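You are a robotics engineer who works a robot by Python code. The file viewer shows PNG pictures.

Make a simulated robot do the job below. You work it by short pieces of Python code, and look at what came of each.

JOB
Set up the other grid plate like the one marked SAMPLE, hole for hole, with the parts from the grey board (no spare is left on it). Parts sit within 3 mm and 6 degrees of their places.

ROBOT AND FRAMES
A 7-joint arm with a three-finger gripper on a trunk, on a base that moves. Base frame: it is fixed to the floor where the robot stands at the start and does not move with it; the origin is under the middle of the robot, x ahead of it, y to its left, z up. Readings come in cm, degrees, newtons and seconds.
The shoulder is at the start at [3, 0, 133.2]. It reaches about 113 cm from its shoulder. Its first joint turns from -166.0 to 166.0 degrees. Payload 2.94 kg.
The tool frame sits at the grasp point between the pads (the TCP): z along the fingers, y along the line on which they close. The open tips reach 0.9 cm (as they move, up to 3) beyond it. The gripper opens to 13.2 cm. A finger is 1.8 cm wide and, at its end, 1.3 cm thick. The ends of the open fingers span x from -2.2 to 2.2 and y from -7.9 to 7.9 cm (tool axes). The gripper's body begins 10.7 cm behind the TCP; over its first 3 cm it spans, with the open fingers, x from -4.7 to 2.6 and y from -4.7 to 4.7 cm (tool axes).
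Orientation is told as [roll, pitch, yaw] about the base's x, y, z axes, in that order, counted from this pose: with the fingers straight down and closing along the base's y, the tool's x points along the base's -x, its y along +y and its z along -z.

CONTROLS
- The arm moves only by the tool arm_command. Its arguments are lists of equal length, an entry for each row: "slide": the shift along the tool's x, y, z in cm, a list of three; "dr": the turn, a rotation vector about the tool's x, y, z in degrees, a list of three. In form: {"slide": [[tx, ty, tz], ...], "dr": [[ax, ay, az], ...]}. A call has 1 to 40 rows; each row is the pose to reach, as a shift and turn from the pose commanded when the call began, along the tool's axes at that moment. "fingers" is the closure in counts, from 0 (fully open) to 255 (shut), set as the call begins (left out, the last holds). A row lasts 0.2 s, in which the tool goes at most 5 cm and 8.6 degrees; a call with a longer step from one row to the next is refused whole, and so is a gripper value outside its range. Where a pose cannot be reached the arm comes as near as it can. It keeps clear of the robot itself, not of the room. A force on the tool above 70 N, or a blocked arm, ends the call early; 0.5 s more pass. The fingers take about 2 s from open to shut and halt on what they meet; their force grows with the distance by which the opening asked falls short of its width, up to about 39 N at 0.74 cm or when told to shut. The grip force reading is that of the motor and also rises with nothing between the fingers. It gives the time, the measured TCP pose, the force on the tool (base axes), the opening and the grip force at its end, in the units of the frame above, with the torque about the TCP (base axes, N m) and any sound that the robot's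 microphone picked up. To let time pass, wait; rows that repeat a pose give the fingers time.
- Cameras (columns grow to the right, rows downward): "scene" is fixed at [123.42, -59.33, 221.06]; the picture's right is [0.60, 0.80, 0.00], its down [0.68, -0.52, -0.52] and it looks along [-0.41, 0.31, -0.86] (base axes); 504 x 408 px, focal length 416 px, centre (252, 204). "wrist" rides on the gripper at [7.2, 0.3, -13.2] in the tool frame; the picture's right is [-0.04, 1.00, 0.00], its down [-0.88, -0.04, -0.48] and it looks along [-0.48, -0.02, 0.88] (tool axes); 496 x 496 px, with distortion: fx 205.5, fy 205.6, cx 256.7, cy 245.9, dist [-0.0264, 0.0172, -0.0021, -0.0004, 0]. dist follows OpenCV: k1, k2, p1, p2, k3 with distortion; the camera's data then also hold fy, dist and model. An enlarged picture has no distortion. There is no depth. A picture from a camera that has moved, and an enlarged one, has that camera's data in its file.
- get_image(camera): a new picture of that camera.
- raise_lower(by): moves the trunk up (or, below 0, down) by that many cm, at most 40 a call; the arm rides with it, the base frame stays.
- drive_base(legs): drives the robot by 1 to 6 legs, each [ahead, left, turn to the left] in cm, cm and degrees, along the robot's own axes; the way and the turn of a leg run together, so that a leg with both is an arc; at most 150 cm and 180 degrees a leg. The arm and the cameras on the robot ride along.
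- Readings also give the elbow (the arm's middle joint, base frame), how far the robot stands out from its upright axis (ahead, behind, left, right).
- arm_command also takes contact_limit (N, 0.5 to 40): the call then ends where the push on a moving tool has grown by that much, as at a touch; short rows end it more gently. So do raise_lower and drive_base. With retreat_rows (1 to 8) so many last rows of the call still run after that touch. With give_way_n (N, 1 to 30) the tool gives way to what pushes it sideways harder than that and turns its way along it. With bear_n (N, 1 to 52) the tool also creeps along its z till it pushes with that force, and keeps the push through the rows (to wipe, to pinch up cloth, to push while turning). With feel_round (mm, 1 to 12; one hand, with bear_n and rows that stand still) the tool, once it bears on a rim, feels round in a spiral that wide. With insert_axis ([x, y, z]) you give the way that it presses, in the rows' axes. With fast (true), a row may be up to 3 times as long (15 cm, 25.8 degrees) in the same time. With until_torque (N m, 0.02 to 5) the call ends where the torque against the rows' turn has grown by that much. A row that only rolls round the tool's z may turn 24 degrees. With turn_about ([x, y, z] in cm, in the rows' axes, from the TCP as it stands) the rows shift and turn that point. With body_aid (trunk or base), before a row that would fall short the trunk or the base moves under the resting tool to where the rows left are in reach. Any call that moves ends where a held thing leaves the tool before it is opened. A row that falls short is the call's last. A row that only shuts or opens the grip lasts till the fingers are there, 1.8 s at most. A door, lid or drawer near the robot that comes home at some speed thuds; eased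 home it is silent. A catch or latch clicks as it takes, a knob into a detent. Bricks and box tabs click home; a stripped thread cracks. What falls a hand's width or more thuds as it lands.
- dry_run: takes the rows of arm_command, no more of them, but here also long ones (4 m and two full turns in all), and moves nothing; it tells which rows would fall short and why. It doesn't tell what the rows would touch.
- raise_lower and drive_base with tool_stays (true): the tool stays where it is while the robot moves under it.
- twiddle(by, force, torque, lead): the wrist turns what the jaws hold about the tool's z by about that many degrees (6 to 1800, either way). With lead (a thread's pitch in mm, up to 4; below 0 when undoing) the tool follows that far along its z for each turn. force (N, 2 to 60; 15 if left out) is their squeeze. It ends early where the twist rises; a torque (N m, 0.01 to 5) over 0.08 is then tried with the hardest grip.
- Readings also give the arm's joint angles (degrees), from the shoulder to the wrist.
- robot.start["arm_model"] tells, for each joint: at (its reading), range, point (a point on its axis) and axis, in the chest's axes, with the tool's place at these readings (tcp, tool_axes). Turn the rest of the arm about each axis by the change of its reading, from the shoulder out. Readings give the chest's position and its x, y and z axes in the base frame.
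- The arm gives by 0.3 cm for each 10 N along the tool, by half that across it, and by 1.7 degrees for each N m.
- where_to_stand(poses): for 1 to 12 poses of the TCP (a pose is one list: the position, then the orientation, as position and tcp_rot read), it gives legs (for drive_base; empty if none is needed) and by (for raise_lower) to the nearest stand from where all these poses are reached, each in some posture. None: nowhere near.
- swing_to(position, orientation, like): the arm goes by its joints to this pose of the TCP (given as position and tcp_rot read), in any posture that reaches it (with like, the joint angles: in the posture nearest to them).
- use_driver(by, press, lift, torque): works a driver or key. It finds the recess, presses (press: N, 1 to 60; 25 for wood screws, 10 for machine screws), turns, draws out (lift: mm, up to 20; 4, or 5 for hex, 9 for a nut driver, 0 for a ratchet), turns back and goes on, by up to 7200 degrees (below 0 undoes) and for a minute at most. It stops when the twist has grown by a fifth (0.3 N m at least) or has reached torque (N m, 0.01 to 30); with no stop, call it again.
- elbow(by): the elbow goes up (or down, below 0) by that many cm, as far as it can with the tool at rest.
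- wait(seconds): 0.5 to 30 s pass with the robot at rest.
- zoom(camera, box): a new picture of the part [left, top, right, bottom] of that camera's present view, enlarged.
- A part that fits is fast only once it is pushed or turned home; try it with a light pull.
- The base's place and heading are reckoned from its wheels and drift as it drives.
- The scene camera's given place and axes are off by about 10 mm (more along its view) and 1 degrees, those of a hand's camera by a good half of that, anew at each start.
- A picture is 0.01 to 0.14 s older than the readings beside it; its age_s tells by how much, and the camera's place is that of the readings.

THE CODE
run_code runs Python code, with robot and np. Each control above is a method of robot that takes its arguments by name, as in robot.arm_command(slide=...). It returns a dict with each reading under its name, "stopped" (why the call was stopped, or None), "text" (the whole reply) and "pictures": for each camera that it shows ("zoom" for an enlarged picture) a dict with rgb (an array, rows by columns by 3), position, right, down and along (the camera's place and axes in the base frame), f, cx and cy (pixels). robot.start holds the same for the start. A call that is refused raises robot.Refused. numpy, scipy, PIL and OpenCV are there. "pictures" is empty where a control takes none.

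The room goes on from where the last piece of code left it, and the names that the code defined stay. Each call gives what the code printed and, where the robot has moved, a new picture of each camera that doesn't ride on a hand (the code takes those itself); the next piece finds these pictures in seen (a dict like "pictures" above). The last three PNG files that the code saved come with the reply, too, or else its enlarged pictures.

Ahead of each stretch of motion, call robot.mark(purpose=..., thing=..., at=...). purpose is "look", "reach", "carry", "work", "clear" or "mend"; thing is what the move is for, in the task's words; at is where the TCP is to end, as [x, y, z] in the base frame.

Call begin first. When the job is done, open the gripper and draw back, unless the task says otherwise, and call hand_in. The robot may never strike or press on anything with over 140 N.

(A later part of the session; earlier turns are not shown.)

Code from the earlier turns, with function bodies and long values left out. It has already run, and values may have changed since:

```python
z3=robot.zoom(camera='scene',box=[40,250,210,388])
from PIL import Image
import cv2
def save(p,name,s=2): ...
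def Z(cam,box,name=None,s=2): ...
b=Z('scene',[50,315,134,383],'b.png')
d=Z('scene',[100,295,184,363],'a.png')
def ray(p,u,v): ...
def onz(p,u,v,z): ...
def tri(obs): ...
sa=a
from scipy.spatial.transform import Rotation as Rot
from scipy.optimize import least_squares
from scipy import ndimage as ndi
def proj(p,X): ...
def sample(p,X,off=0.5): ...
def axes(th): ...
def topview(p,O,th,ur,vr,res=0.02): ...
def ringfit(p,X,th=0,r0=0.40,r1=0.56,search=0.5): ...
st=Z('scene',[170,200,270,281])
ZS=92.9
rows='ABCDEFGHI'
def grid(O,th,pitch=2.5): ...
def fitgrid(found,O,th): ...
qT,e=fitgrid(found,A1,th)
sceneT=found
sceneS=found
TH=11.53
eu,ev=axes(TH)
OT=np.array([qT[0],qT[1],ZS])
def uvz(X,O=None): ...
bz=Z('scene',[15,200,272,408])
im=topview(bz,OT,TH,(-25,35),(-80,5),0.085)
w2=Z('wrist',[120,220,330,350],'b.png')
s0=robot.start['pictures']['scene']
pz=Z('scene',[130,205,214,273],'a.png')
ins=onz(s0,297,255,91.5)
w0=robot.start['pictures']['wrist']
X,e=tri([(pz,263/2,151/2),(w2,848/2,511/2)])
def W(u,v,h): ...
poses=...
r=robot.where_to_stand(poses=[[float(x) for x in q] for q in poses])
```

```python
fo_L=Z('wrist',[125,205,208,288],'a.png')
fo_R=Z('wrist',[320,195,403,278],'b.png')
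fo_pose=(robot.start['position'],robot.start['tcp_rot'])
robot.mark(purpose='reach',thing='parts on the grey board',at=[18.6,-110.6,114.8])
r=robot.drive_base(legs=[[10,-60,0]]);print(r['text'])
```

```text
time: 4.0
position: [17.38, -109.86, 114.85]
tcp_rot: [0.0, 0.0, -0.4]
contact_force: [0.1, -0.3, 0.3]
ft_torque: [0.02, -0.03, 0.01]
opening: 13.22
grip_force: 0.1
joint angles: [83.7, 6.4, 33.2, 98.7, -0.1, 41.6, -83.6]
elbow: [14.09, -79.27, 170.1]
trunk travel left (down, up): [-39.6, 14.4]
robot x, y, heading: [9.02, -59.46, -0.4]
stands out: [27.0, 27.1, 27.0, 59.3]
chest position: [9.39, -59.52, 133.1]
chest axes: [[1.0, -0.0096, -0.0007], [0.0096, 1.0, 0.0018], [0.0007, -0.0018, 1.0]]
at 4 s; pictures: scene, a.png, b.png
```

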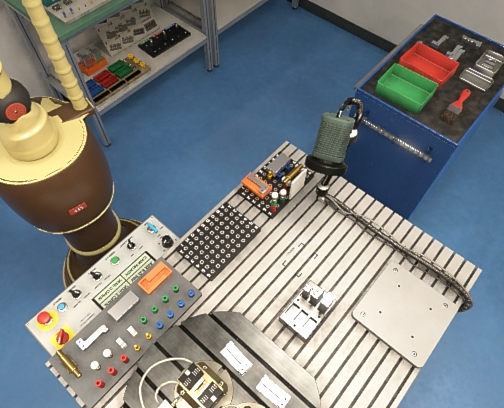

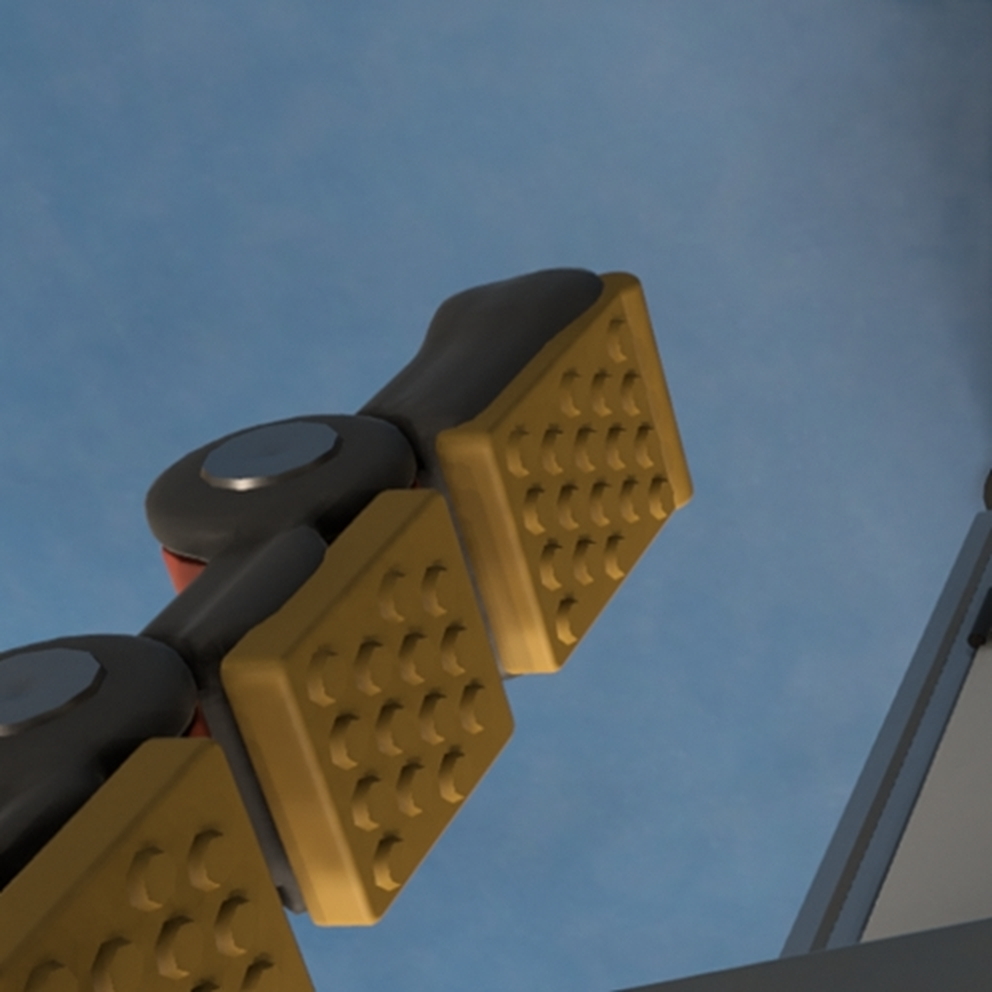

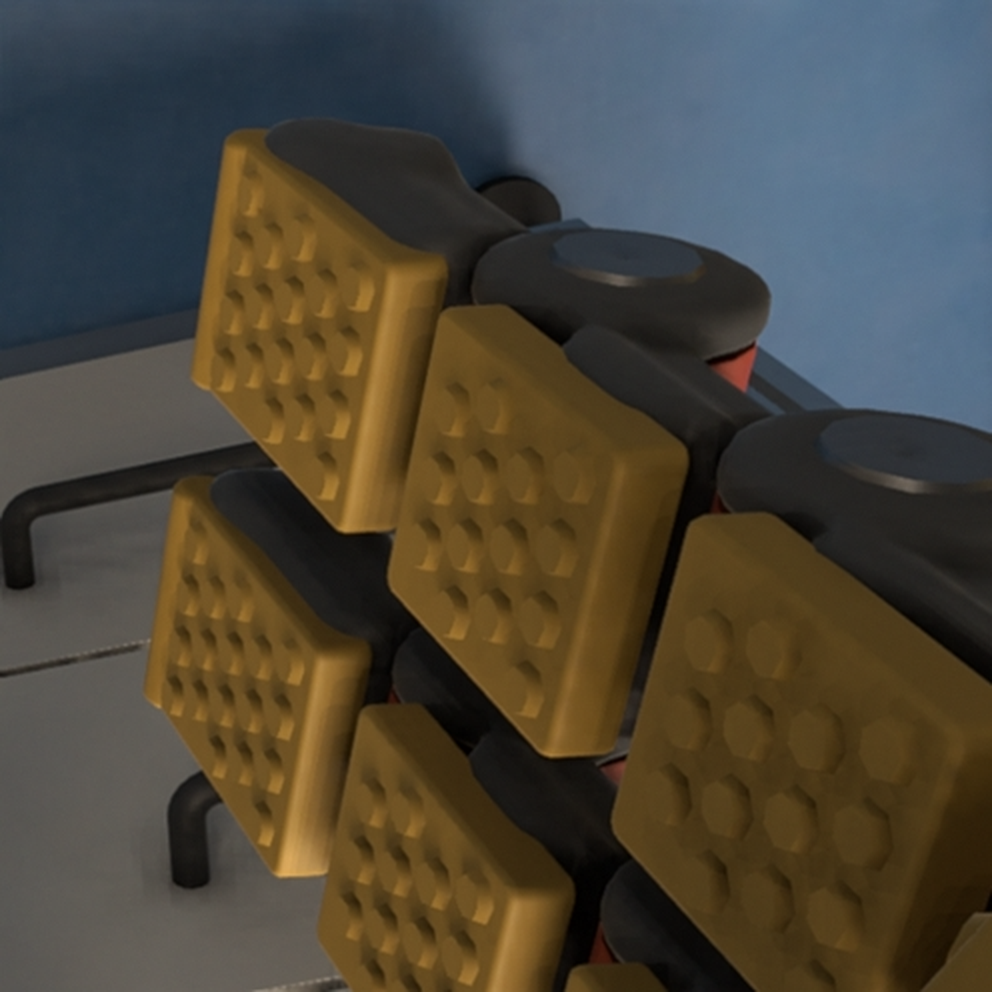

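```python
R0=np.diag([-1.,1,-1])
def Rof(rpy): return Rot.from_euler('xyz',rpy,degrees=True).as_matrix()@R0
cur={'r':r}
def pose():
    r=cur['r']; return np.array(r['position'],float),Rof(r['tcp_rot'])
def brief(r):
    print('t',r['time'],'pos',r['position'],'uvh',uvz(r['position']).round(2),'rot',r['tcp_rot'],'F',r['contact_force'],'T',r['ft_torque'],'open',r['opening'],'grip',r['grip_force'],'stop',r['stopped'])
    extra=[l for l in r['text'].split('\n') if l.split(':')[0] not in ('time','position','tcp_rot','contact_force','ft_torque','opening','grip_force','joint angles','elbow','trunk travel left (down, up)','robot x, y, heading','stands out','chest position','chest axes')]
    if extra: print('   ',extra)
def dense(pts,rad):
    pts=[np.array(x,float) for x in pts];out=[pts[0]]
    for i in range(1,len(pts)-1):
        a,b,c=pts[i-1],pts[i],pts[i+1]
        la=np.linalg.norm(a-b);lc=np.linalg.norm(c-b)
        ra=min(rad,la*(0.5 if i>1 else 1.0));rc=min(rad,lc*(0.5 if i<len(pts)-2 else 1.0))
        p0=b+(a-b)/la*ra;p2=b+(c-b)/lc*rc
        for t in np.linspace(0,1,20): out.append((1-t)**2*p0+2*t*(1-t)*b+t*t*p2)
    out.append(pts[-1]);return np.array(out)
def plan(pts,Rg=None,vmax=4.0,acc=1.2,rad=4,turn=(0,1),P0=None,Rs=None,nmin=1):
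    P,R=pose()
    if P0 is not None:P=P0
    if Rs is not None:R=Rs
    if Rg is None:Rg=R
    D=dense([P]+list(pts),rad);s=np.r_[0,np.cumsum(np.linalg.norm(np.diff(D,axis=0),axis=1))];L=max(s[-1],1e-6)
    rv=Rot.from_matrix(R.T@Rg).as_rotvec(degrees=True)
    T=L/vmax+vmax/acc if L>vmax**2/acc else 2*np.sqrt(L/acc)
    n=max(int(np.ceil(T)),nmin)
    while True:
        t=np.arange(1,n+1)/n*T;ta=min(vmax/acc,T/2);vp=acc*ta
        d=np.where(t<ta,0.5*acc*t*t,np.where(t>T-ta,L-0.5*acc*(T-t)**2,0.5*acc*ta*ta+vp*(t-ta)))
        X=np.stack([np.interp(d,s,D[:,k]) for k in range(3)],1)
        f=np.clip((d/L-turn[0])/(turn[1]-turn[0]),0,1)
        if np.max(np.diff(np.r_[0,f]))*np.linalg.norm(rv)<8.3 or n>=40:break
        n+=1
    return ((X-P)@R).round(4).tolist(),(f[:,None]*rv).round(4).tolist()
def go(pts,Rg=None,fingers=None,dry=False,kw={},hold=0,**k):
    sl,dr=plan(pts,Rg,**k)
    sl+=[sl[-1]]*hold;dr+=[dr[-1]]*hold
    if dry: print(len(sl),robot.dry_run(slide=sl,dr=dr)['text']);return
    a=dict(slide=sl,dr=dr,**kw)
    if fingers is not None:a['fingers']=int(fingers)
    r=robot.arm_command(**a);cur['r']=r;brief(r);return r
def mark(p,t,at): robot.mark(purpose=p,thing=t,at=[round(float(x),1) for x in at])
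RY=Rof([0,0,TH])
tgt=W(9,-27,17)
go([np.array([52,-95,114]),tgt],RY,rad=30,dry=True)
mark('reach','blue pin',tgt)
r=go([np.array([52,-95,114]),tgt],RY,rad=30,fingers=185)
print(r['joint angles'],r['elbow'],r['pictures'].keys())
w=robot.get_image(camera='wrist')['pictures']['wrist'];save(w,'a.png')
```

```text
26 every row is in reach
t 10.2 pos [72.56, -46.35, 110.18] uvh [  9.15 -27.3   17.28] rot [-0.2, 0.1, 11.2] F [0.6, -0.2, 0.1] T [0.05, 0.0, -0.01] open 3.58 grip 0.0 stop None
    ["joints allow a turn about the tool's z of: [170.0, -170.0]"]
[-12.7, 22.7, 30.5, 82.3, -0.3, 44.3, 1.2] [40.53, -53.04, 163.91] dict_keys([])
at 10 s; pictures: scene, a.png
```

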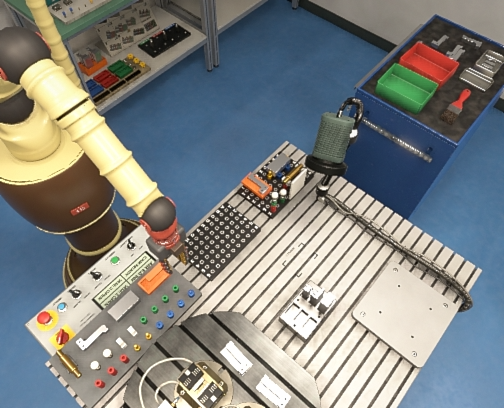

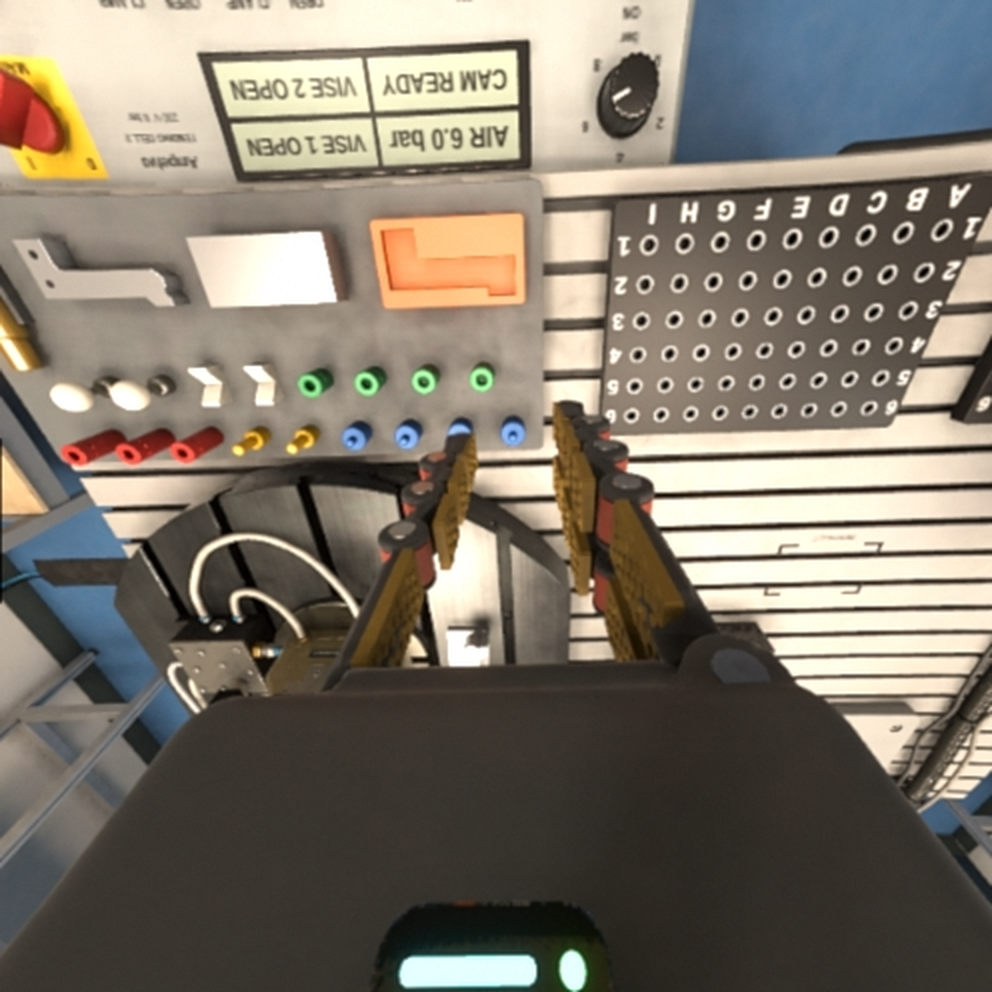

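```python
views=[]
def snap(boxes,name=None):
    v={'r':cur['r'],'z':[]}
    for b in boxes: v['z'].append(Z('wrist',b))
    views.append(v);return v
v1=snap([[295,85,400,190],[390,85,495,190],[290,140,395,245],[380,130,485,235],[180,95,275,190],[85,95,185,195],[0,100,100,200],[190,160,275,245],[105,160,195,250],[20,160,115,255],[215,195,305,285]])
save(v1['z'][10],'a.png');save(v1['z'][7],'b.png')
sg=Z('scene',[130,200,214,268],'c.png')
print({k:v for k,v in w.items() if k!='rgb'})
```

```text
{'position': array([ 65.44, -47.39, 123.35]), 'right': array([-0.1512,  0.9885, -0.0023]), 'down': array([0.8707, 0.1342, 0.4732]), 'along': array([ 0.468 ,  0.0696, -0.8809]), 'f': 205.5, 'cx': 256.7, 'cy': 245.9, 'fy': 205.6, 'dist': array([-0.0264,  0.0172, -0.0021, -0.0004,  0.    ]), 'model': 'radial', 'age_s': 0.102}
at 10 s; pictures: a.png, b.png, c.png
```

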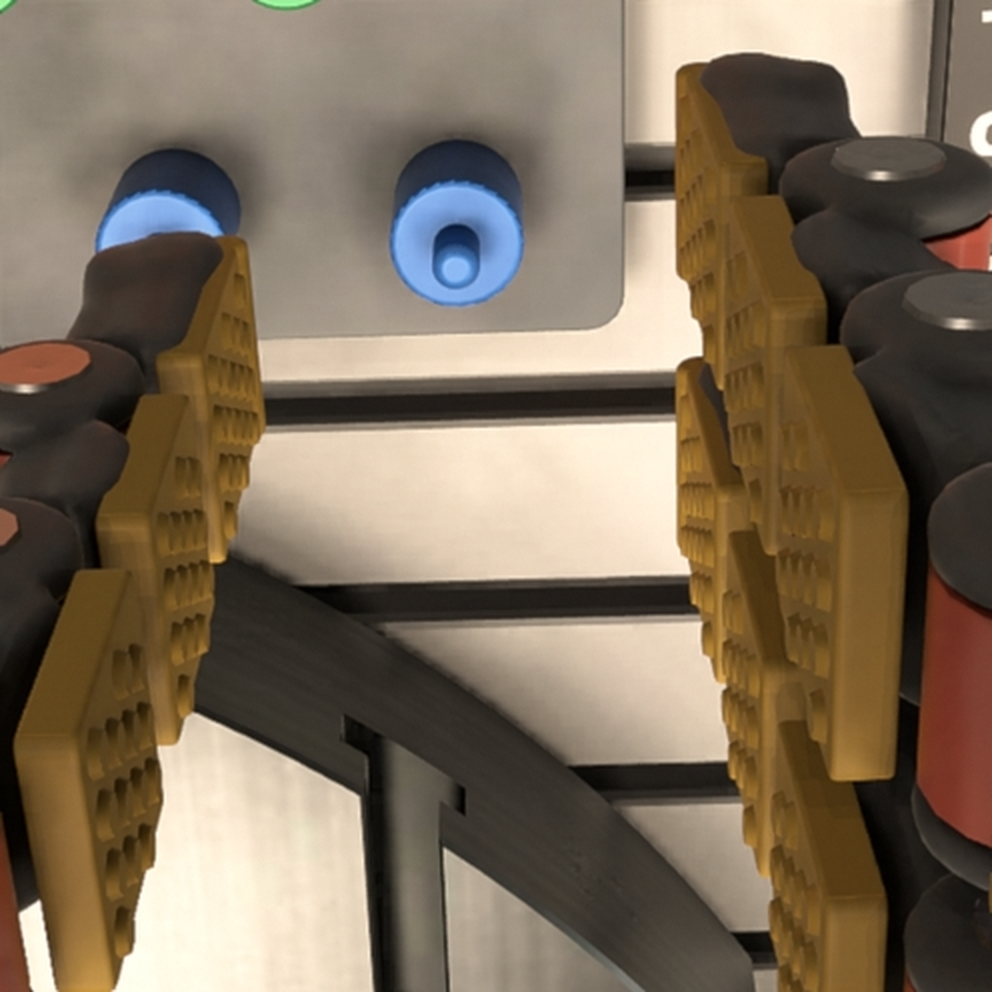

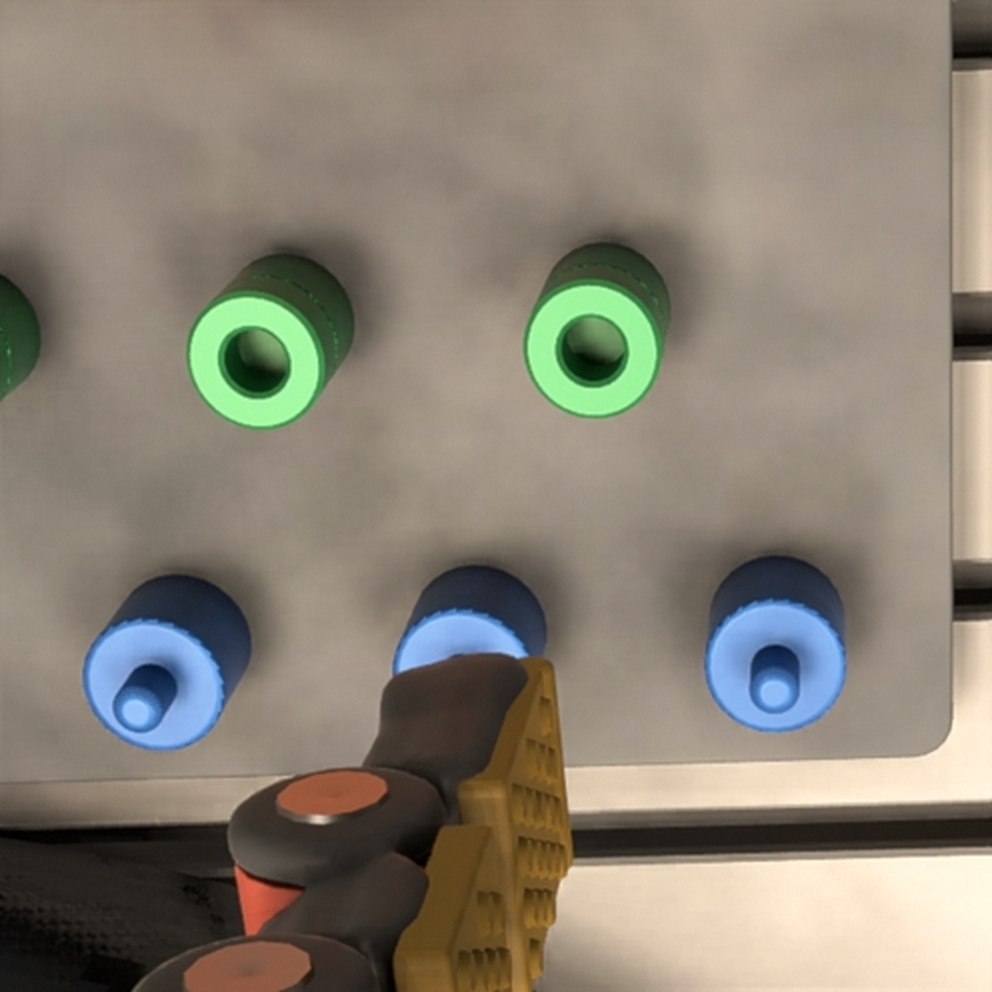

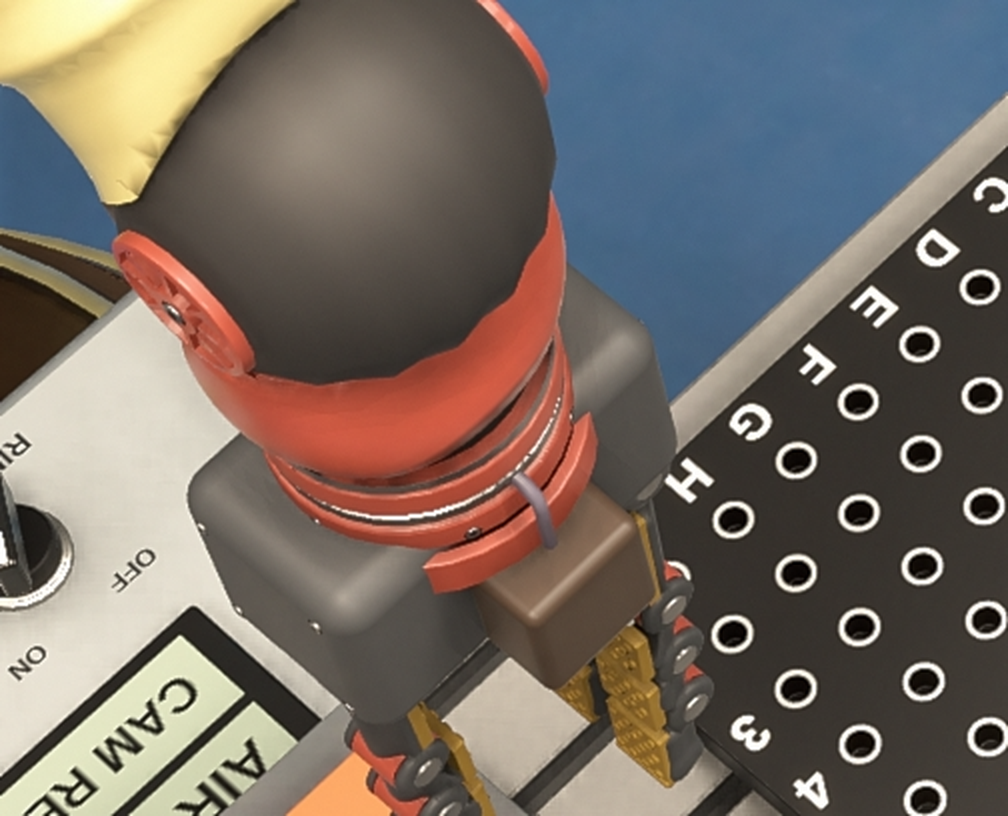

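```python
A1w=onz(w,941/2,230/2,92.5);I1w=onz(w,649/2,244/2,92.5);I6w=onz(w,632/2,414/2,92.5);A6w=onz(w,870/2,408/2,92.5)
print(uvz(A1w),uvz(I1w),uvz(I6w),uvz(A6w))
def camR(p):
    M=np.stack([p['right'],p['down'],p['along']],1);U,_,Vt=np.linalg.svd(M);return U@Vt
# homography-based first guesses
def detect(zs,G,thr=0.7):
    out=[]
    for p in zs:
        for k,X in G.items():
            r=ringfit(p,X)
            if r and r[1]>thr and 25<min(r[2]) and max(r[2])<470: out.append((k,p,r[2],r[1]))
    return out
G={}
for i,rw in enumerate(rows):
    for c in range(6):
        a_,b_=c/5,i/8
        G[f'{rw}{c+1}']=(1-a_)*(1-b_)*A1w+a_*(1-b_)*A6w+(1-a_)*b_*I1w+a_*b_*I6w
d1=detect(v1['z'][:4],G);print(len(d1),len(set(x[0] for x in d1)))
def hl(k): return np.array([(int(k[1])-1)*2.5,-rows.index(k[0])*2.5,0])
def nrm(p,uv): return np.array([(uv[0]-p['cx'])/p['f'],(uv[1]-p['cy'])/p['f']])
def pnp(d):
    obj=np.array([hl(x[0]) for x in d]);img=np.array([nrm(x[1],x[2]) for x in d])
    ok,rv,tv=cv2.solvePnP(obj,img,np.eye(3),None,flags=cv2.SOLVEPNP_IPPE)
    rv,tv=cv2.solvePnPRefineLM(obj,img,np.eye(3),None,rv,tv)
    Rc=cv2.Rodrigues(rv)[0];pc=obj@Rc.T+tv.ravel();e=pc[:,:2]/pc[:,2:]-img
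    return Rc,tv.ravel(),e
Rc,tc,e=pnp(d1);print('rms px(1x)',e.std()*205.5, np.abs(e).max()*205.5)
p=v1['z'][0];Rw=camR(p)@Rc;Ow=p['position']+camR(p)@tc
print(Ow,uvz(Ow),Rot.from_matrix(Rw).as_euler('xyz',degrees=True))
v1['d']=d1
# nominal mount
P,R=pose();Rm=R.T@camR(p);tm=R.T@(p['position']-P);print(Rm.round(4),tm)
Rm0=Rof(robot.start['tcp_rot']).T@camR(w0);print(Rm0.round(4),Rof(robot.start['tcp_rot']).T@(w0['position']-np.array(robot.start['position'])))
```

```text
[ 1.09401325  0.24177136 -0.4       ] [  0.80289962 -18.1262095   -0.4       ] [ 12.1311275  -18.27151873  -0.4       ] [12.5511603   0.15234048 -0.4       ]
79 54
rms px(1x) 0.0050981391376983135 0.011726159726193619
[ 58.61201448 -18.57345382  89.77634759] [ 1.03247458  2.6994167  -3.12365241] [ 0.48931119  0.43770456 10.76294946]
[[-0.0437 -0.8793 -0.4742]
 [ 0.999  -0.0391 -0.0196]
 [-0.0013 -0.4746  0.8802]] [  7.20937946   0.31682498 -13.1586234 ]
[[-0.044  -0.8778 -0.4771]
 [ 0.999  -0.0393 -0.0197]
 [-0.0014 -0.4775  0.8787]] [  7.2024056    0.37253091 -13.19744954]
at 10 s; pictures: none, as the robot has not moved
```

```python
RmN=Rot.from_matrix([Rm,Rm0]).mean().as_matrix();tmN=np.array([7.205,0.345,-13.18])
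zf=v1['z'][10]
# (picture,u,v,finger centre x,side(+1 near camera),ysign,rear,opening index)
FO=[(fo_L,636,276,0,1,-1,0,0),(fo_L,693,497,0,-1,-1,0,0),(fo_L,490,432,0,1,-1,1,0),(fo_L,558,670,0,-1,-1,1,0),
(fo_R,228,135,1,1,1,0,0),(fo_R,192,384,1,-1,1,0,0),(fo_R,385,260,1,1,1,1,0),(fo_R,343,531,1,-1,1,1,0),
(fo_R,176,482,-1,1,1,0,0),(fo_R,144,699,-1,-1,1,0,0),(fo_R,315,651,-1,1,1,1,0),(fo_R,277,876,-1,-1,1,1,0),
(zf,246,239,0,1,-1,0,1),(zf,265,440,0,-1,-1,0,1),(zf,200,360,0,1,-1,1,1),(zf,225,561,0,-1,-1,1,1),
(zf,676,68,1,1,1,0,1),(zf,677,274,1,-1,1,0,1),(zf,727,165,1,1,1,1,1),(zf,676,363,-1,1,1,0,1),(zf,679,549,-1,-1,1,0,1)]
ops=[13.22,3.58]
def fres(q,wr=1):
    Rq=RmN@Rot.from_rotvec(q[3:6],degrees=True).as_matrix();t=tmN+q[:3];s,wd,L,z1,dl=q[6:11];out=[]
    for p,u,v,fc,sd,ys,re,oi in FO:
        X=np.array([fc*s+sd*wd/2,ys*(ops[oi]/2+dl),[0.9,z1][oi]-re*L]);c=Rq.T@(X-t)
        out+=list((c[:2]/c[2]-nrm(p,(u/2,v/2)))*1200)
    return np.r_[out,q[3:6]/0.6*wr]
s=least_squares(fres,[0,0,0,0,0,0,1.3,1.8,2,2.5,0]);print(s.x.round(3),s.fun.std());print(s.fun.round(1))
print(np.sqrt(np.diag(np.linalg.inv(s.jac.T@s.jac))).round(3))
# rotation the plate asks for (level plate)
print('plate normal in cam',Rc[:,2],'expected',camR(p)[2], 'rotvec',np.degrees(np.cross(Rc[:,2],camR(p)[2])))
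```

```text
[-1.090e-01 -1.330e-01 -2.132e+00  1.565e+00  6.200e-02 -3.000e-03
  1.304e+00  1.780e+00  2.606e+00  3.136e+00  9.900e-02] 2.3872424590897006
[-0.7 -1.1 -3.5 -1.2  0.8 -0.7 -0.1  2.8 -1.2  0.3 -0.3 -3.   0.2 -0.6
 -2.9  0.5  0.2  0.5  1.3 -2.   0.8 -0.8 -0.8  3.6 -3.2  1.6 -4.  -3.8
  5.8 -2.7  3.6  2.5  3.5  2.1  2.8  1.2 -6.2  0.2  3.3  1.4  1.6 -1.2
  2.6  0.1 -0. ]
[0.041 0.045 0.041 0.165 0.136 0.035 0.005 0.007 0.017 0.026 0.008]
plate normal in cam [-0.01051115  0.48013969 -0.87712906] expected [-0.0022525   0.47318279 -0.88096139] rotvec [-0.45505198 -0.41735292 -0.22300548]
at 10 s; pictures: none, as the robot has not moved
```

```python
def fres2(q):
    n=Rot.from_rotvec(q[3:6],degrees=True).as_matrix()@Rc[:,2]-camR(v1['z'][0])[2]
    return np.r_[fres(q,0.3),np.degrees(n)*100]
s=least_squares(fres2,[0,0,0,0,0,0,1.3,1.8,2,2.5,0]);np.set_printoptions(suppress=True,linewidth=160);print(s.x.round(3),s.fun.std());print(s.fun.round(1))
cal=s.x[:6].copy();ZT=s.x[9]
def fix(p,c=None):
    c=cal if c is None else c
    Rn=camR(p);Rt=Rn@RmN.T;Rq=Rn@Rot.from_rotvec(c[3:6],degrees=True).as_matrix()
    q=dict(p);q['position']=p['position']+Rt@c[:3];q['right'],q['down'],q['along']=Rq.T;return q
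p=fix(v1['z'][0]);Rw=camR(p)@Rc;Ow=p['position']+camR(p)@tc
print(Ow,Rot.from_matrix(Rw).as_euler('xyz',degrees=True))
OS_scene,TH_scene=OT.copy(),TH
OT=Ow.copy();TH=Rot.from_matrix(Rw).as_euler('xyz',degrees=True)[2];eu,ev=axes(TH)
# scene camera resected on the plate
def resect(p_list_pts):
    pass
dsc=[(k,st,r_[2],r_[1]) for k,r_ in sceneT.items()]
pb=fix(v1['z'][7])
for h in (1,1.5,2,2.5): print(h,'blue1 shoulder',uvz(onz(pb,776/2,666/2,OT[2]+h)).round(2),'green1 top',uvz(onz(pb,593/2,349/2,OT[2]+h)).round(2),'green2',uvz(onz(pb,255/2,360/2,OT[2]+h)).round(2))
print(uvz(pose()[0]))
```

```text
[ 0.361  0.088 -1.719 -0.447 -0.534 -0.002  1.307  1.788  2.474  2.939  0.064] 2.9311376321541616
[-3.1 -1.6 -3.6 -2.4  1.2  1.1  2.7  2.3  3.6 -1.8  3.  -3.9 -0.7  1.8 -5.3  2.6  3.  -0.4  2.9 -3.2 -2.2  0.5 -4.9  3.3 -3.5  0.2 -3.3 -4.3  4.6 -0.6  3.7
  4.4  3.6 -1.   3.2  0.1 -8.6  1.5  3.7  0.5  2.2 -1.4 -0.2 -0.3 -0.  -0.3  0.6  0.3]
[ 58.67283445 -18.75495067  91.23754355] [ 0.00354409  0.00640837 10.51104403]
1 blue1 shoulder [ 13.47 -30.12   1.  ] green1 top [  8.81 -32.45   1.  ] green2 [  8.81 -37.09   1.  ]
1.5 blue1 shoulder [ 13.28 -30.11   1.5 ] green1 top [  8.7 -32.4   1.5] green2 [  8.69 -36.97   1.5 ]
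2 blue1 shoulder [ 13.09 -30.1    2.  ] green1 top [  8.58 -32.35   2.  ] green2 [  8.57 -36.85   2.  ]
2.5 blue1 shoulder [ 12.9  -30.08   2.5 ] green1 top [  8.46 -32.31   2.5 ] green2 [  8.45 -36.73   2.5 ]
[  8.62010738 -29.66536471  18.94245645]
at 10 s; pictures: none, as the robot has not moved
```

```python
RY=Rof([0,0,TH])
tgt=W(13.05,-30.1,8.5)
mark('reach','blue pin',tgt)
r=go([tgt],RY)
w=robot.get_image(camera='wrist')['pictures']['wrist'];save(w,'a.png')
v2=snap([[330,70,440,180],[400,70,496,180],[320,130,430,240],[390,130,496,236],[215,190,305,280],[200,130,290,220],[120,130,210,220],[120,190,210,280]])
save(v2['z'][4],'b.png')
def GT(): return grid(OT,TH)
v2['d']=detect([fix(p) for p in v2['z'][:4]],GT());print(len(v2['d']))
Rc2,tc2,e=pnp(v2['d']);p=fix(v2['z'][0]);print(e.std()*205,uvz(p['position']+camR(p)@tc2),Rot.from_matrix(camR(p)@Rc2).as_euler('xyz',degrees=True))
```

```text
t 12.0 pos [77.05, -45.99, 99.66] uvh [ 13.1  -30.13   8.42] rot [0.3, -0.1, 10.6] F [-0.7, 0.0, -0.6] T [0.03, -0.03, 0.0] open 3.58 grip 0.0 stop None
    ["joints allow a turn about the tool's z of: [170.0, -170.0]"]
51
0.0074542087655700634 [ 0.01308734 -0.02209569 -0.10921169] [-0.0998702  -0.03529096 10.52367345]
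at 12 s; pictures: scene, a.png, b.png
```

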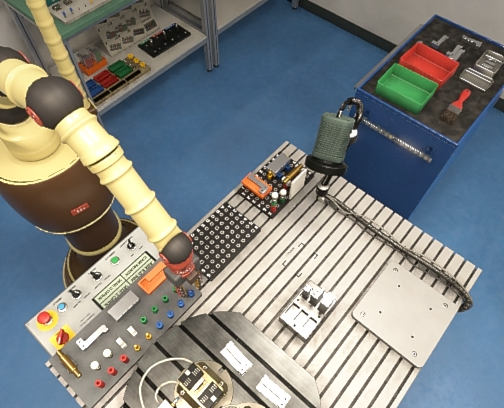

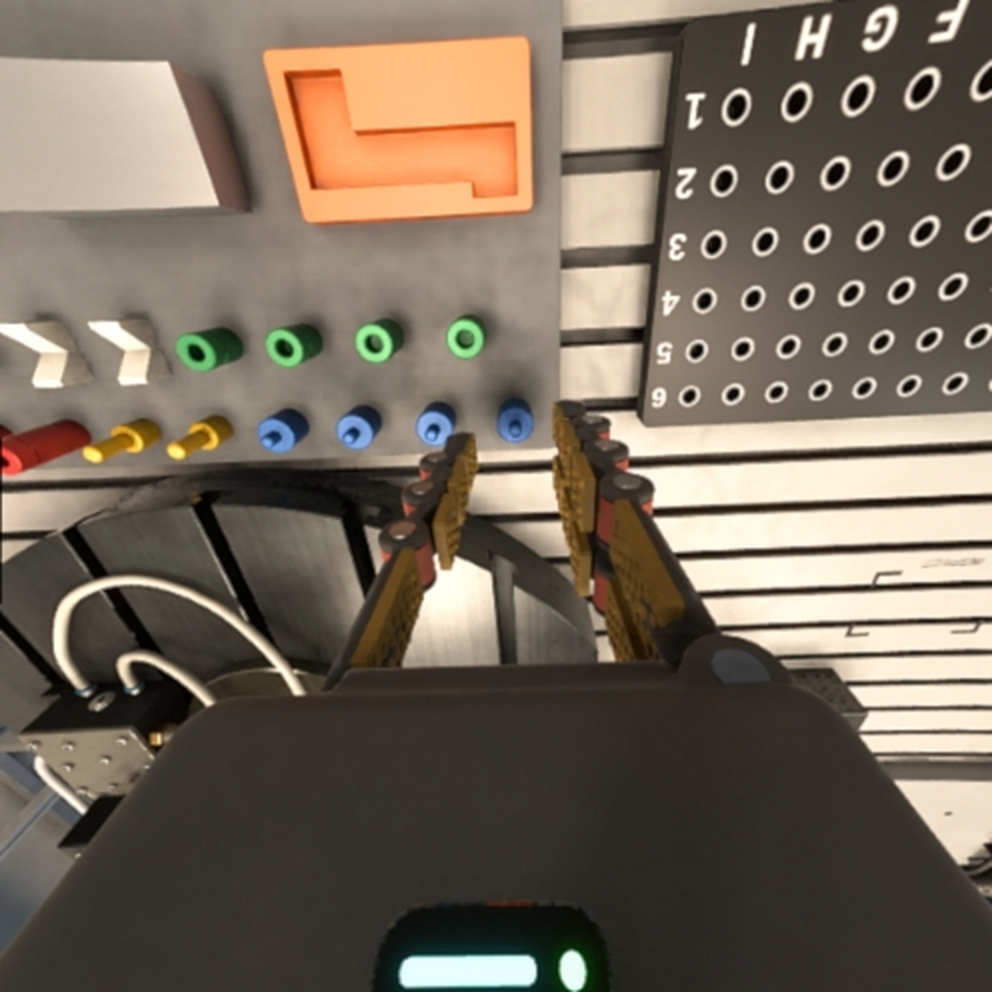

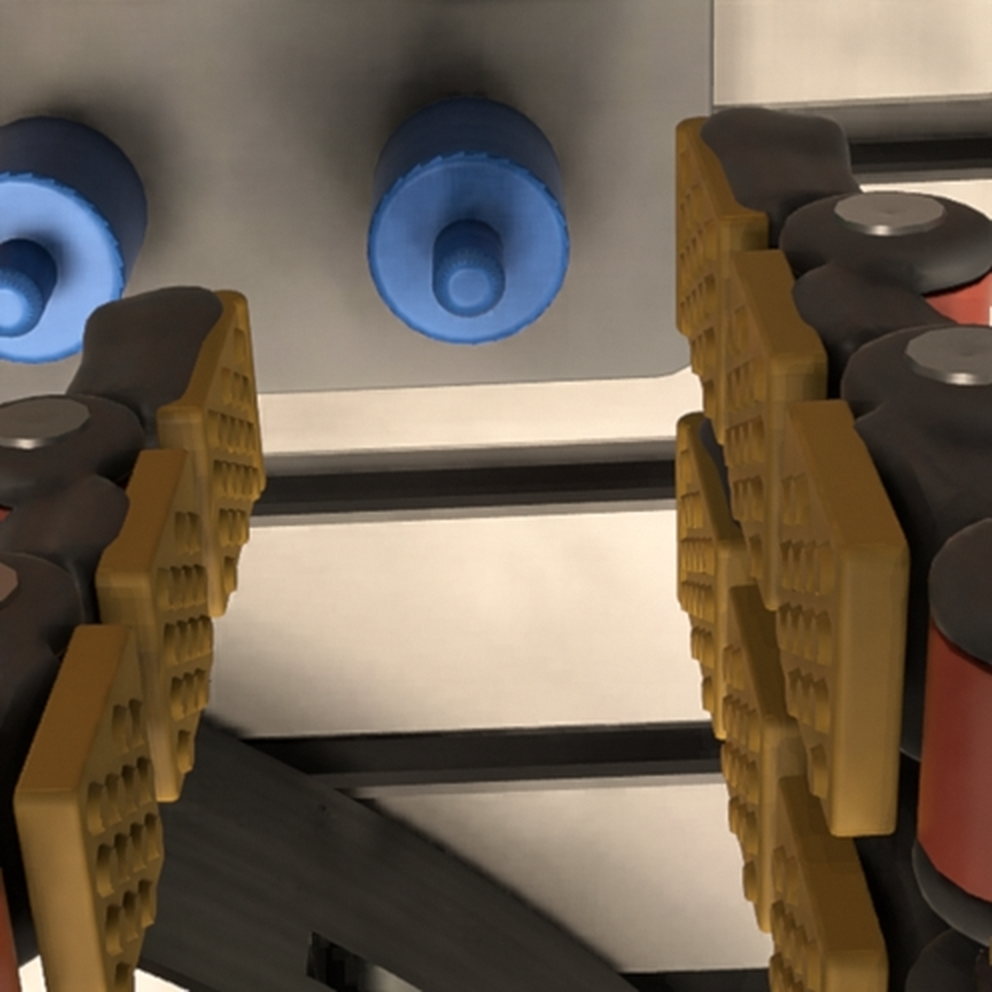

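```python
def inplate(p,Rc,tc):
    q=dict(p);q['position']=-Rc.T@tc;q['right'],q['down'],q['along']=Rc;return q
def locate(v):
    v['Rc'],v['tc'],e=pnp(v['d']);v['p']=[inplate(p,v['Rc'],v['tc']) for p in v['z']];return e.std()*205
for v in (v1,v2): locate(v)
# scene: joint fit on both plates (same level)
obsT=[(hl(k),nrm(st,r_[2])) for k,r_ in sceneT.items()]
obsS=[(hl(k),nrm(sa,r_[2])) for k,r_ in sceneS.items() if r_[1]>0.8]
print(len(obsS))
Rs0,ts0,e=pnp(dsc)
def sres(q):
    Rq=Rot.from_rotvec(q[:3]).as_matrix()@Rs0;t=ts0+q[3:6]
    X=np.array([o[0] for o in obsT]+[Rot.from_euler('z',q[8],degrees=True).apply(o[0])+[q[6],q[7],0] for o in obsS]);c=X@Rq.T+t
    return ((c[:,:2]/c[:,2:]-np.array([o[1] for o in obsT+obsS]))*2500).ravel()
s=least_squares(sres,[0,0,0,0,0,0,0,30.9,0]);print(s.x.round(3),s.fun.std())
Rs=Rot.from_rotvec(s.x[:3]).as_matrix()@Rs0;ts=ts0+s.x[3:6];SOFF=np.array([s.x[6],s.x[7],0])
SP=lambda p:inplate(p,Rs,ts)
print(SP(st)['position'])
sb,sc_,sd,se=SP(b),SP(c),SP(d),SP(e_ if False else Z('scene',[40,340,140,408]))
```

```text
14
[ 0.     0.    -0.     0.001 -0.001 -0.009 -0.002 31.004  0.001] 0.04162850683403751
[ 55.00469872 -51.94066358 127.72001923]
Traceback (most recent call last):
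  File "code17", line 20, in <module>
    sb,sc_,sd,se=SP(b),SP(c),SP(d),SP(e_ if False else Z('scene',[40,340,140,408]))
                       ~~^^^
  File "code17", line 18, in <lambda>
    SP=lambda p:inplate(p,Rs,ts)
                ~~~~~~~^^^^^^^^^
  File "code17", line 3, in inplate
    q=dict(p);q['position']=-Rc.T@tc;q['right'],q['down'],q['along']=Rc;return q
TypeError: 'int' object is not iterable
at 12 s; pictures: none, as the robot has not moved
```

```python
SC={}
for nm,bx in dict(b1=[125,265,209,333],b2=[100,300,184,368],b3=[70,335,154,403],b4=[45,315,129,383],b5=[90,280,174,348]).items(): SC[nm]=SP(Z('scene',bx))
SC['sa']=SP(sa);SC['old']=SP(z3['pictures']['zoom'])
def inside(p,X,m=8):
    uv=proj(p,X);h,w=p['rgb'].shape[:2];return (uv[...,0]>m)&(uv[...,0]<w-m)&(uv[...,1]>m)&(uv[...,1]<h-m)
def circ_edges(p,C,r,win=0.15,n=72,sign=0,chan=None):
    a=np.arange(n)*2*np.pi/n;dd=np.arange(-win,win+1e-6,0.005)
    dirs=np.stack([np.cos(a),np.sin(a),0*a],1)
    X=C+dirs[:,None,:]*(r+dd)[None,:,None]
    im=sample(p,X).astype(float)
    g=ndi.gaussian_filter1d(im,3,axis=1,order=1,mode='nearest')
    m=np.linalg.norm(g,axis=2) if sign==0 else sign*g.sum(2)/1.7
    j=m.argmax(1);ok=(j>1)&(j<len(dd)-2)&inside(p,X).all(1)&(m.max(1)>0.6)
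    return proj(p,X[np.arange(n),j])[ok]
def fitcirc(ps,C,r,fixh=False,fixr=False,sign=0,wins=(0.25,0.12,0.07)):
    q=np.r_[C,r].astype(float)
    for win in wins:
        E=[(p,circ_edges(p,q[:3],q[3],win,sign=sign)) for p in ps]
        E=[(p,np.array([ray(p,*uv) for uv in e])) for p,e in E if len(e)>20]
        if not E: return None
        def res(x):
            o=[]
            for p,D in E:
                Y=p['position']+D*((x[2]-p['position'][2])/D[:,2])[:,None];o.append(np.hypot(Y[:,0]-x[0],Y[:,1]-x[1])-x[3])
            return np.r_[np.concatenate(o),(x[2]-C[2])*(30 if fixh else 0.01),(x[3]-r)*(30 if fixr else 0.01)]
        s=least_squares(res,q,loss='cauchy',f_scale=0.015);q=s.x
    return q,np.median(np.abs(s.fun)),len(E)
def drawc(p,circs,name=None,s=2,im=None):
    if im is None: im=cv2.resize(p['rgb'],None,fx=s,fy=s,interpolation=cv2.INTER_CUBIC)
    a=np.linspace(0,2*np.pi,40)
    for u,v,h,r in circs:
        X=np.stack([u+r*np.cos(a),v+r*np.sin(a),h+0*a],1)
        for x in proj(p,X)*s-0.5:
            if abs(x).max()<5000: cv2.circle(im,(int(round(x[0])),int(round(x[1]))),1,(255,0,255),-1)
    if name: Image.fromarray(im).save(name)
    return im
wp=v1['p'][7:10]+v2['p'][4:]
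allp=wp+[SC['b1'],SC['b2'],SC['b3']]
parts={}
for i in range(4):
    f=fitcirc(allp,np.array([8.58,-32.35-4.5*i,2.0]),0.87,sign=-1);print('green',f[0].round(3),f[1:]);parts[f'g{i}']=f[0]
for i in range(4):
    f=fitcirc(allp,np.array([13.1,-30.1-4.5*i,2.0]),0.97);print('blue',f[0].round(3),f[1:]);parts[f'b{i}']=f[0]
drawc(v2['p'][4],parts.values(),'a.png');drawc(SC['b2'],parts.values(),'b.png');drawc(v2['p'][7],parts.values(),'c.png')
```

```text
green [  8.454 -32.306   2.642   0.833] (np.float64(8.561018144281896e-05), 3)
green [  8.563 -36.829   2.166   0.847] (np.float64(0.011026302415499067), 3)
green [  8.562 -41.292   2.175   0.845] (np.float64(0.012499264581094738), 4)
green [  8.602 -45.849   2.009   0.847] (np.float64(0.002802299550607956), 3)
blue [ 13.055 -30.1     2.149   0.983] (np.float64(0.0102588261084402), 4)
blue [ 13.052 -34.496   2.05    0.944] (np.float64(0.013020390589093989), 5)
blue [ 13.058 -38.893   2.076   0.943] (np.float64(0.010078319876685893), 5)
blue [ 13.061 -43.295   2.08    0.946] (np.float64(0.010115087452163829), 5)
at 12 s; pictures: a.png, b.png, c.png
```

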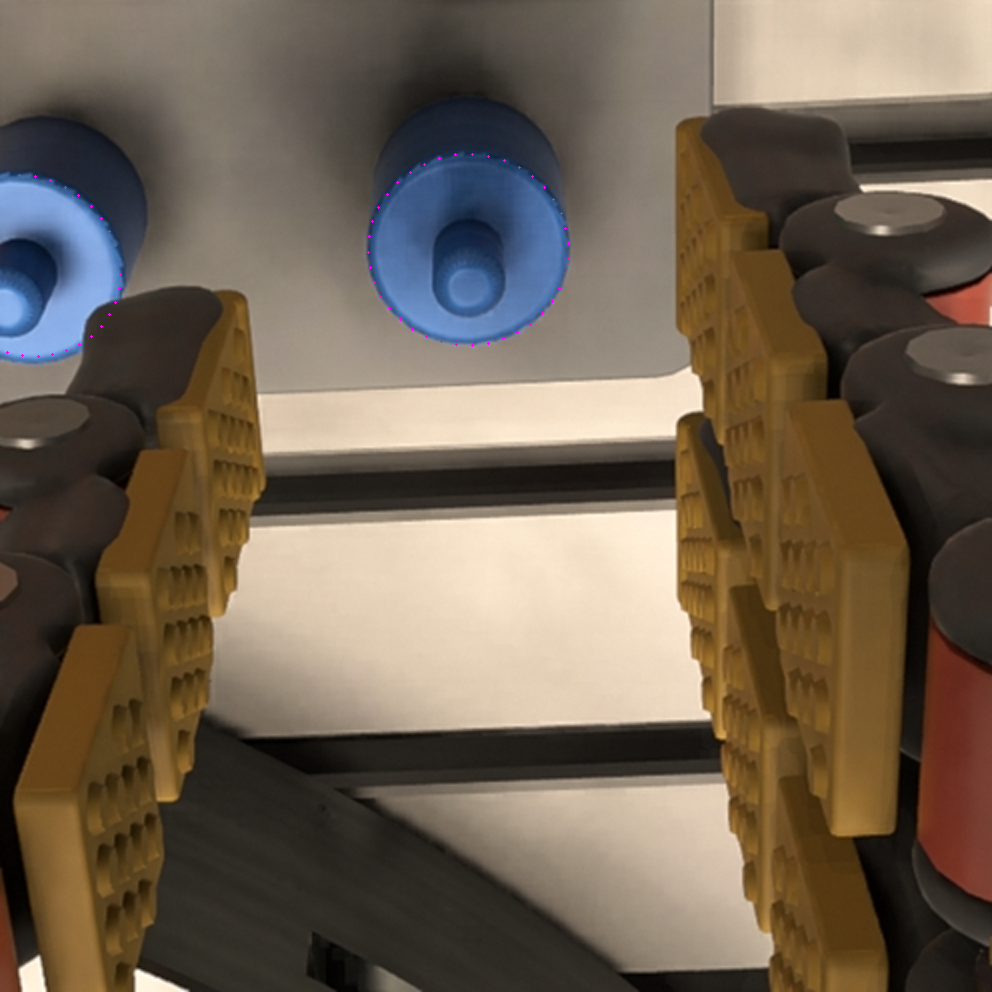

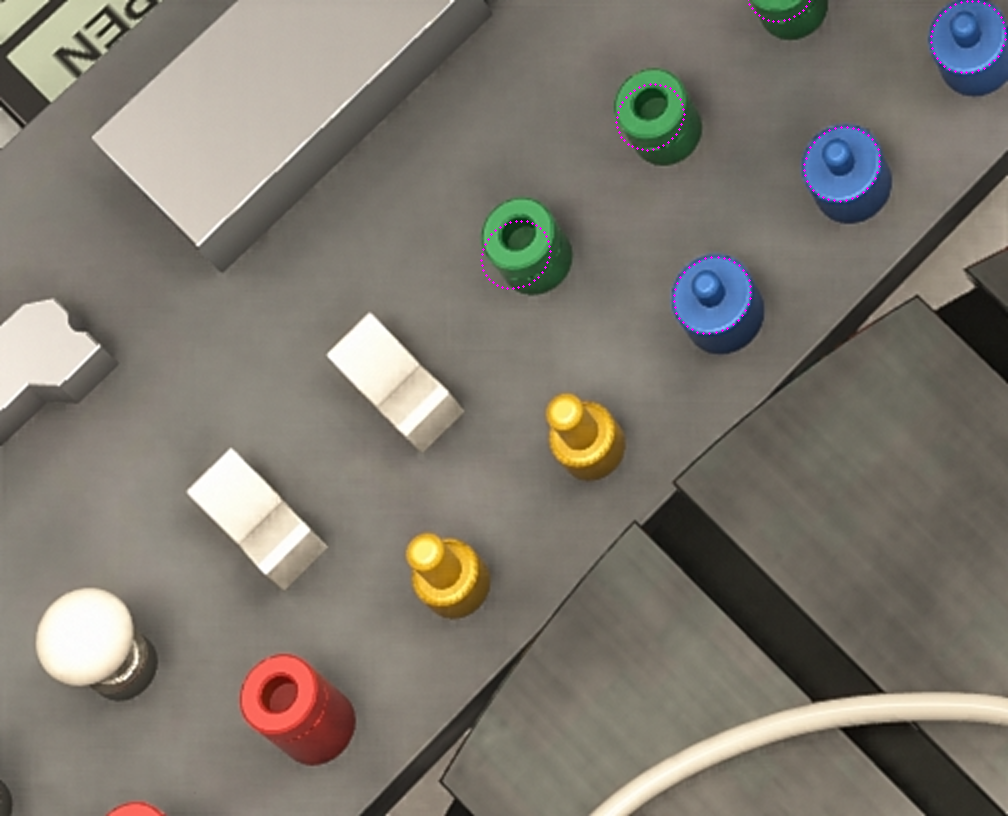

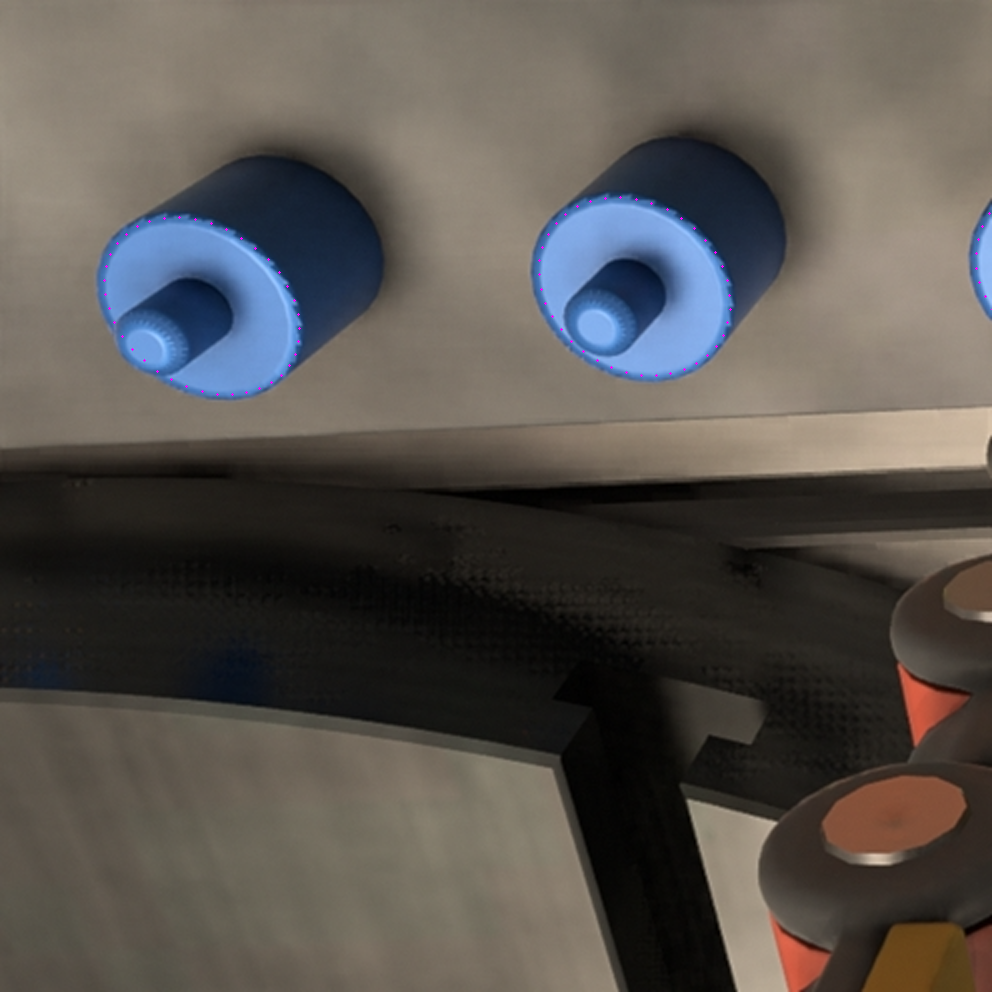

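```python
for i in range(4):
    f=fitcirc(allp,np.array([8.46,-32.3-4.4*i,2.6]),0.85,sign=-1);print('green',f[0].round(3),f[1:]);parts[f'g{i}']=f[0]
def hof(p,u,v,uv):
    # height on the vertical through uv nearest to the ray
    d=ray(p,u,v);o=p['position'];t=((np.array(uv)-o[:2])@d[:2])/(d[:2]@d[:2]);X=o+t*d;return X.round(3)
q7=v2['p'][7]
print('blue pin top',hof(q7,147/2,348/2,(13.056,-43.3)),hof(q7,596/2,327/2,(13.056,-38.9)))
for h0 in (0,):
    ims=drawc(q7,[(13.056,-43.3,h,1.0) for h in (0.4,)]+[(13.056,-38.9,0.6,1.0)],'a.png')
v2['z']+= [Z('wrist',b_) for b_ in ([40,175,130,265],[0,175,90,265],[0,130,90,220],[60,130,150,220],[120,10,275,165],[0,0,140,140])];locate(v2)
save(v2['z'][8],'b.png');save(v2['z'][10],'c.png')
```

```text
green [  8.454 -32.306   2.641   0.833] (np.float64(0.00012622468917400376), 3)
green [  8.452 -36.705   2.655   0.833] (np.float64(0.00022265614106181664), 3)
green [  8.449 -41.098   2.673   0.829] (np.float64(0.003216466711312038), 4)
green [  8.447 -45.497   2.678   0.829] (np.float64(0.0051977181185651755), 3)
blue pin top [ 13.065 -43.295   3.142] [ 13.049 -38.906   3.144]
at 12 s; pictures: a.png, b.png, c.png
```

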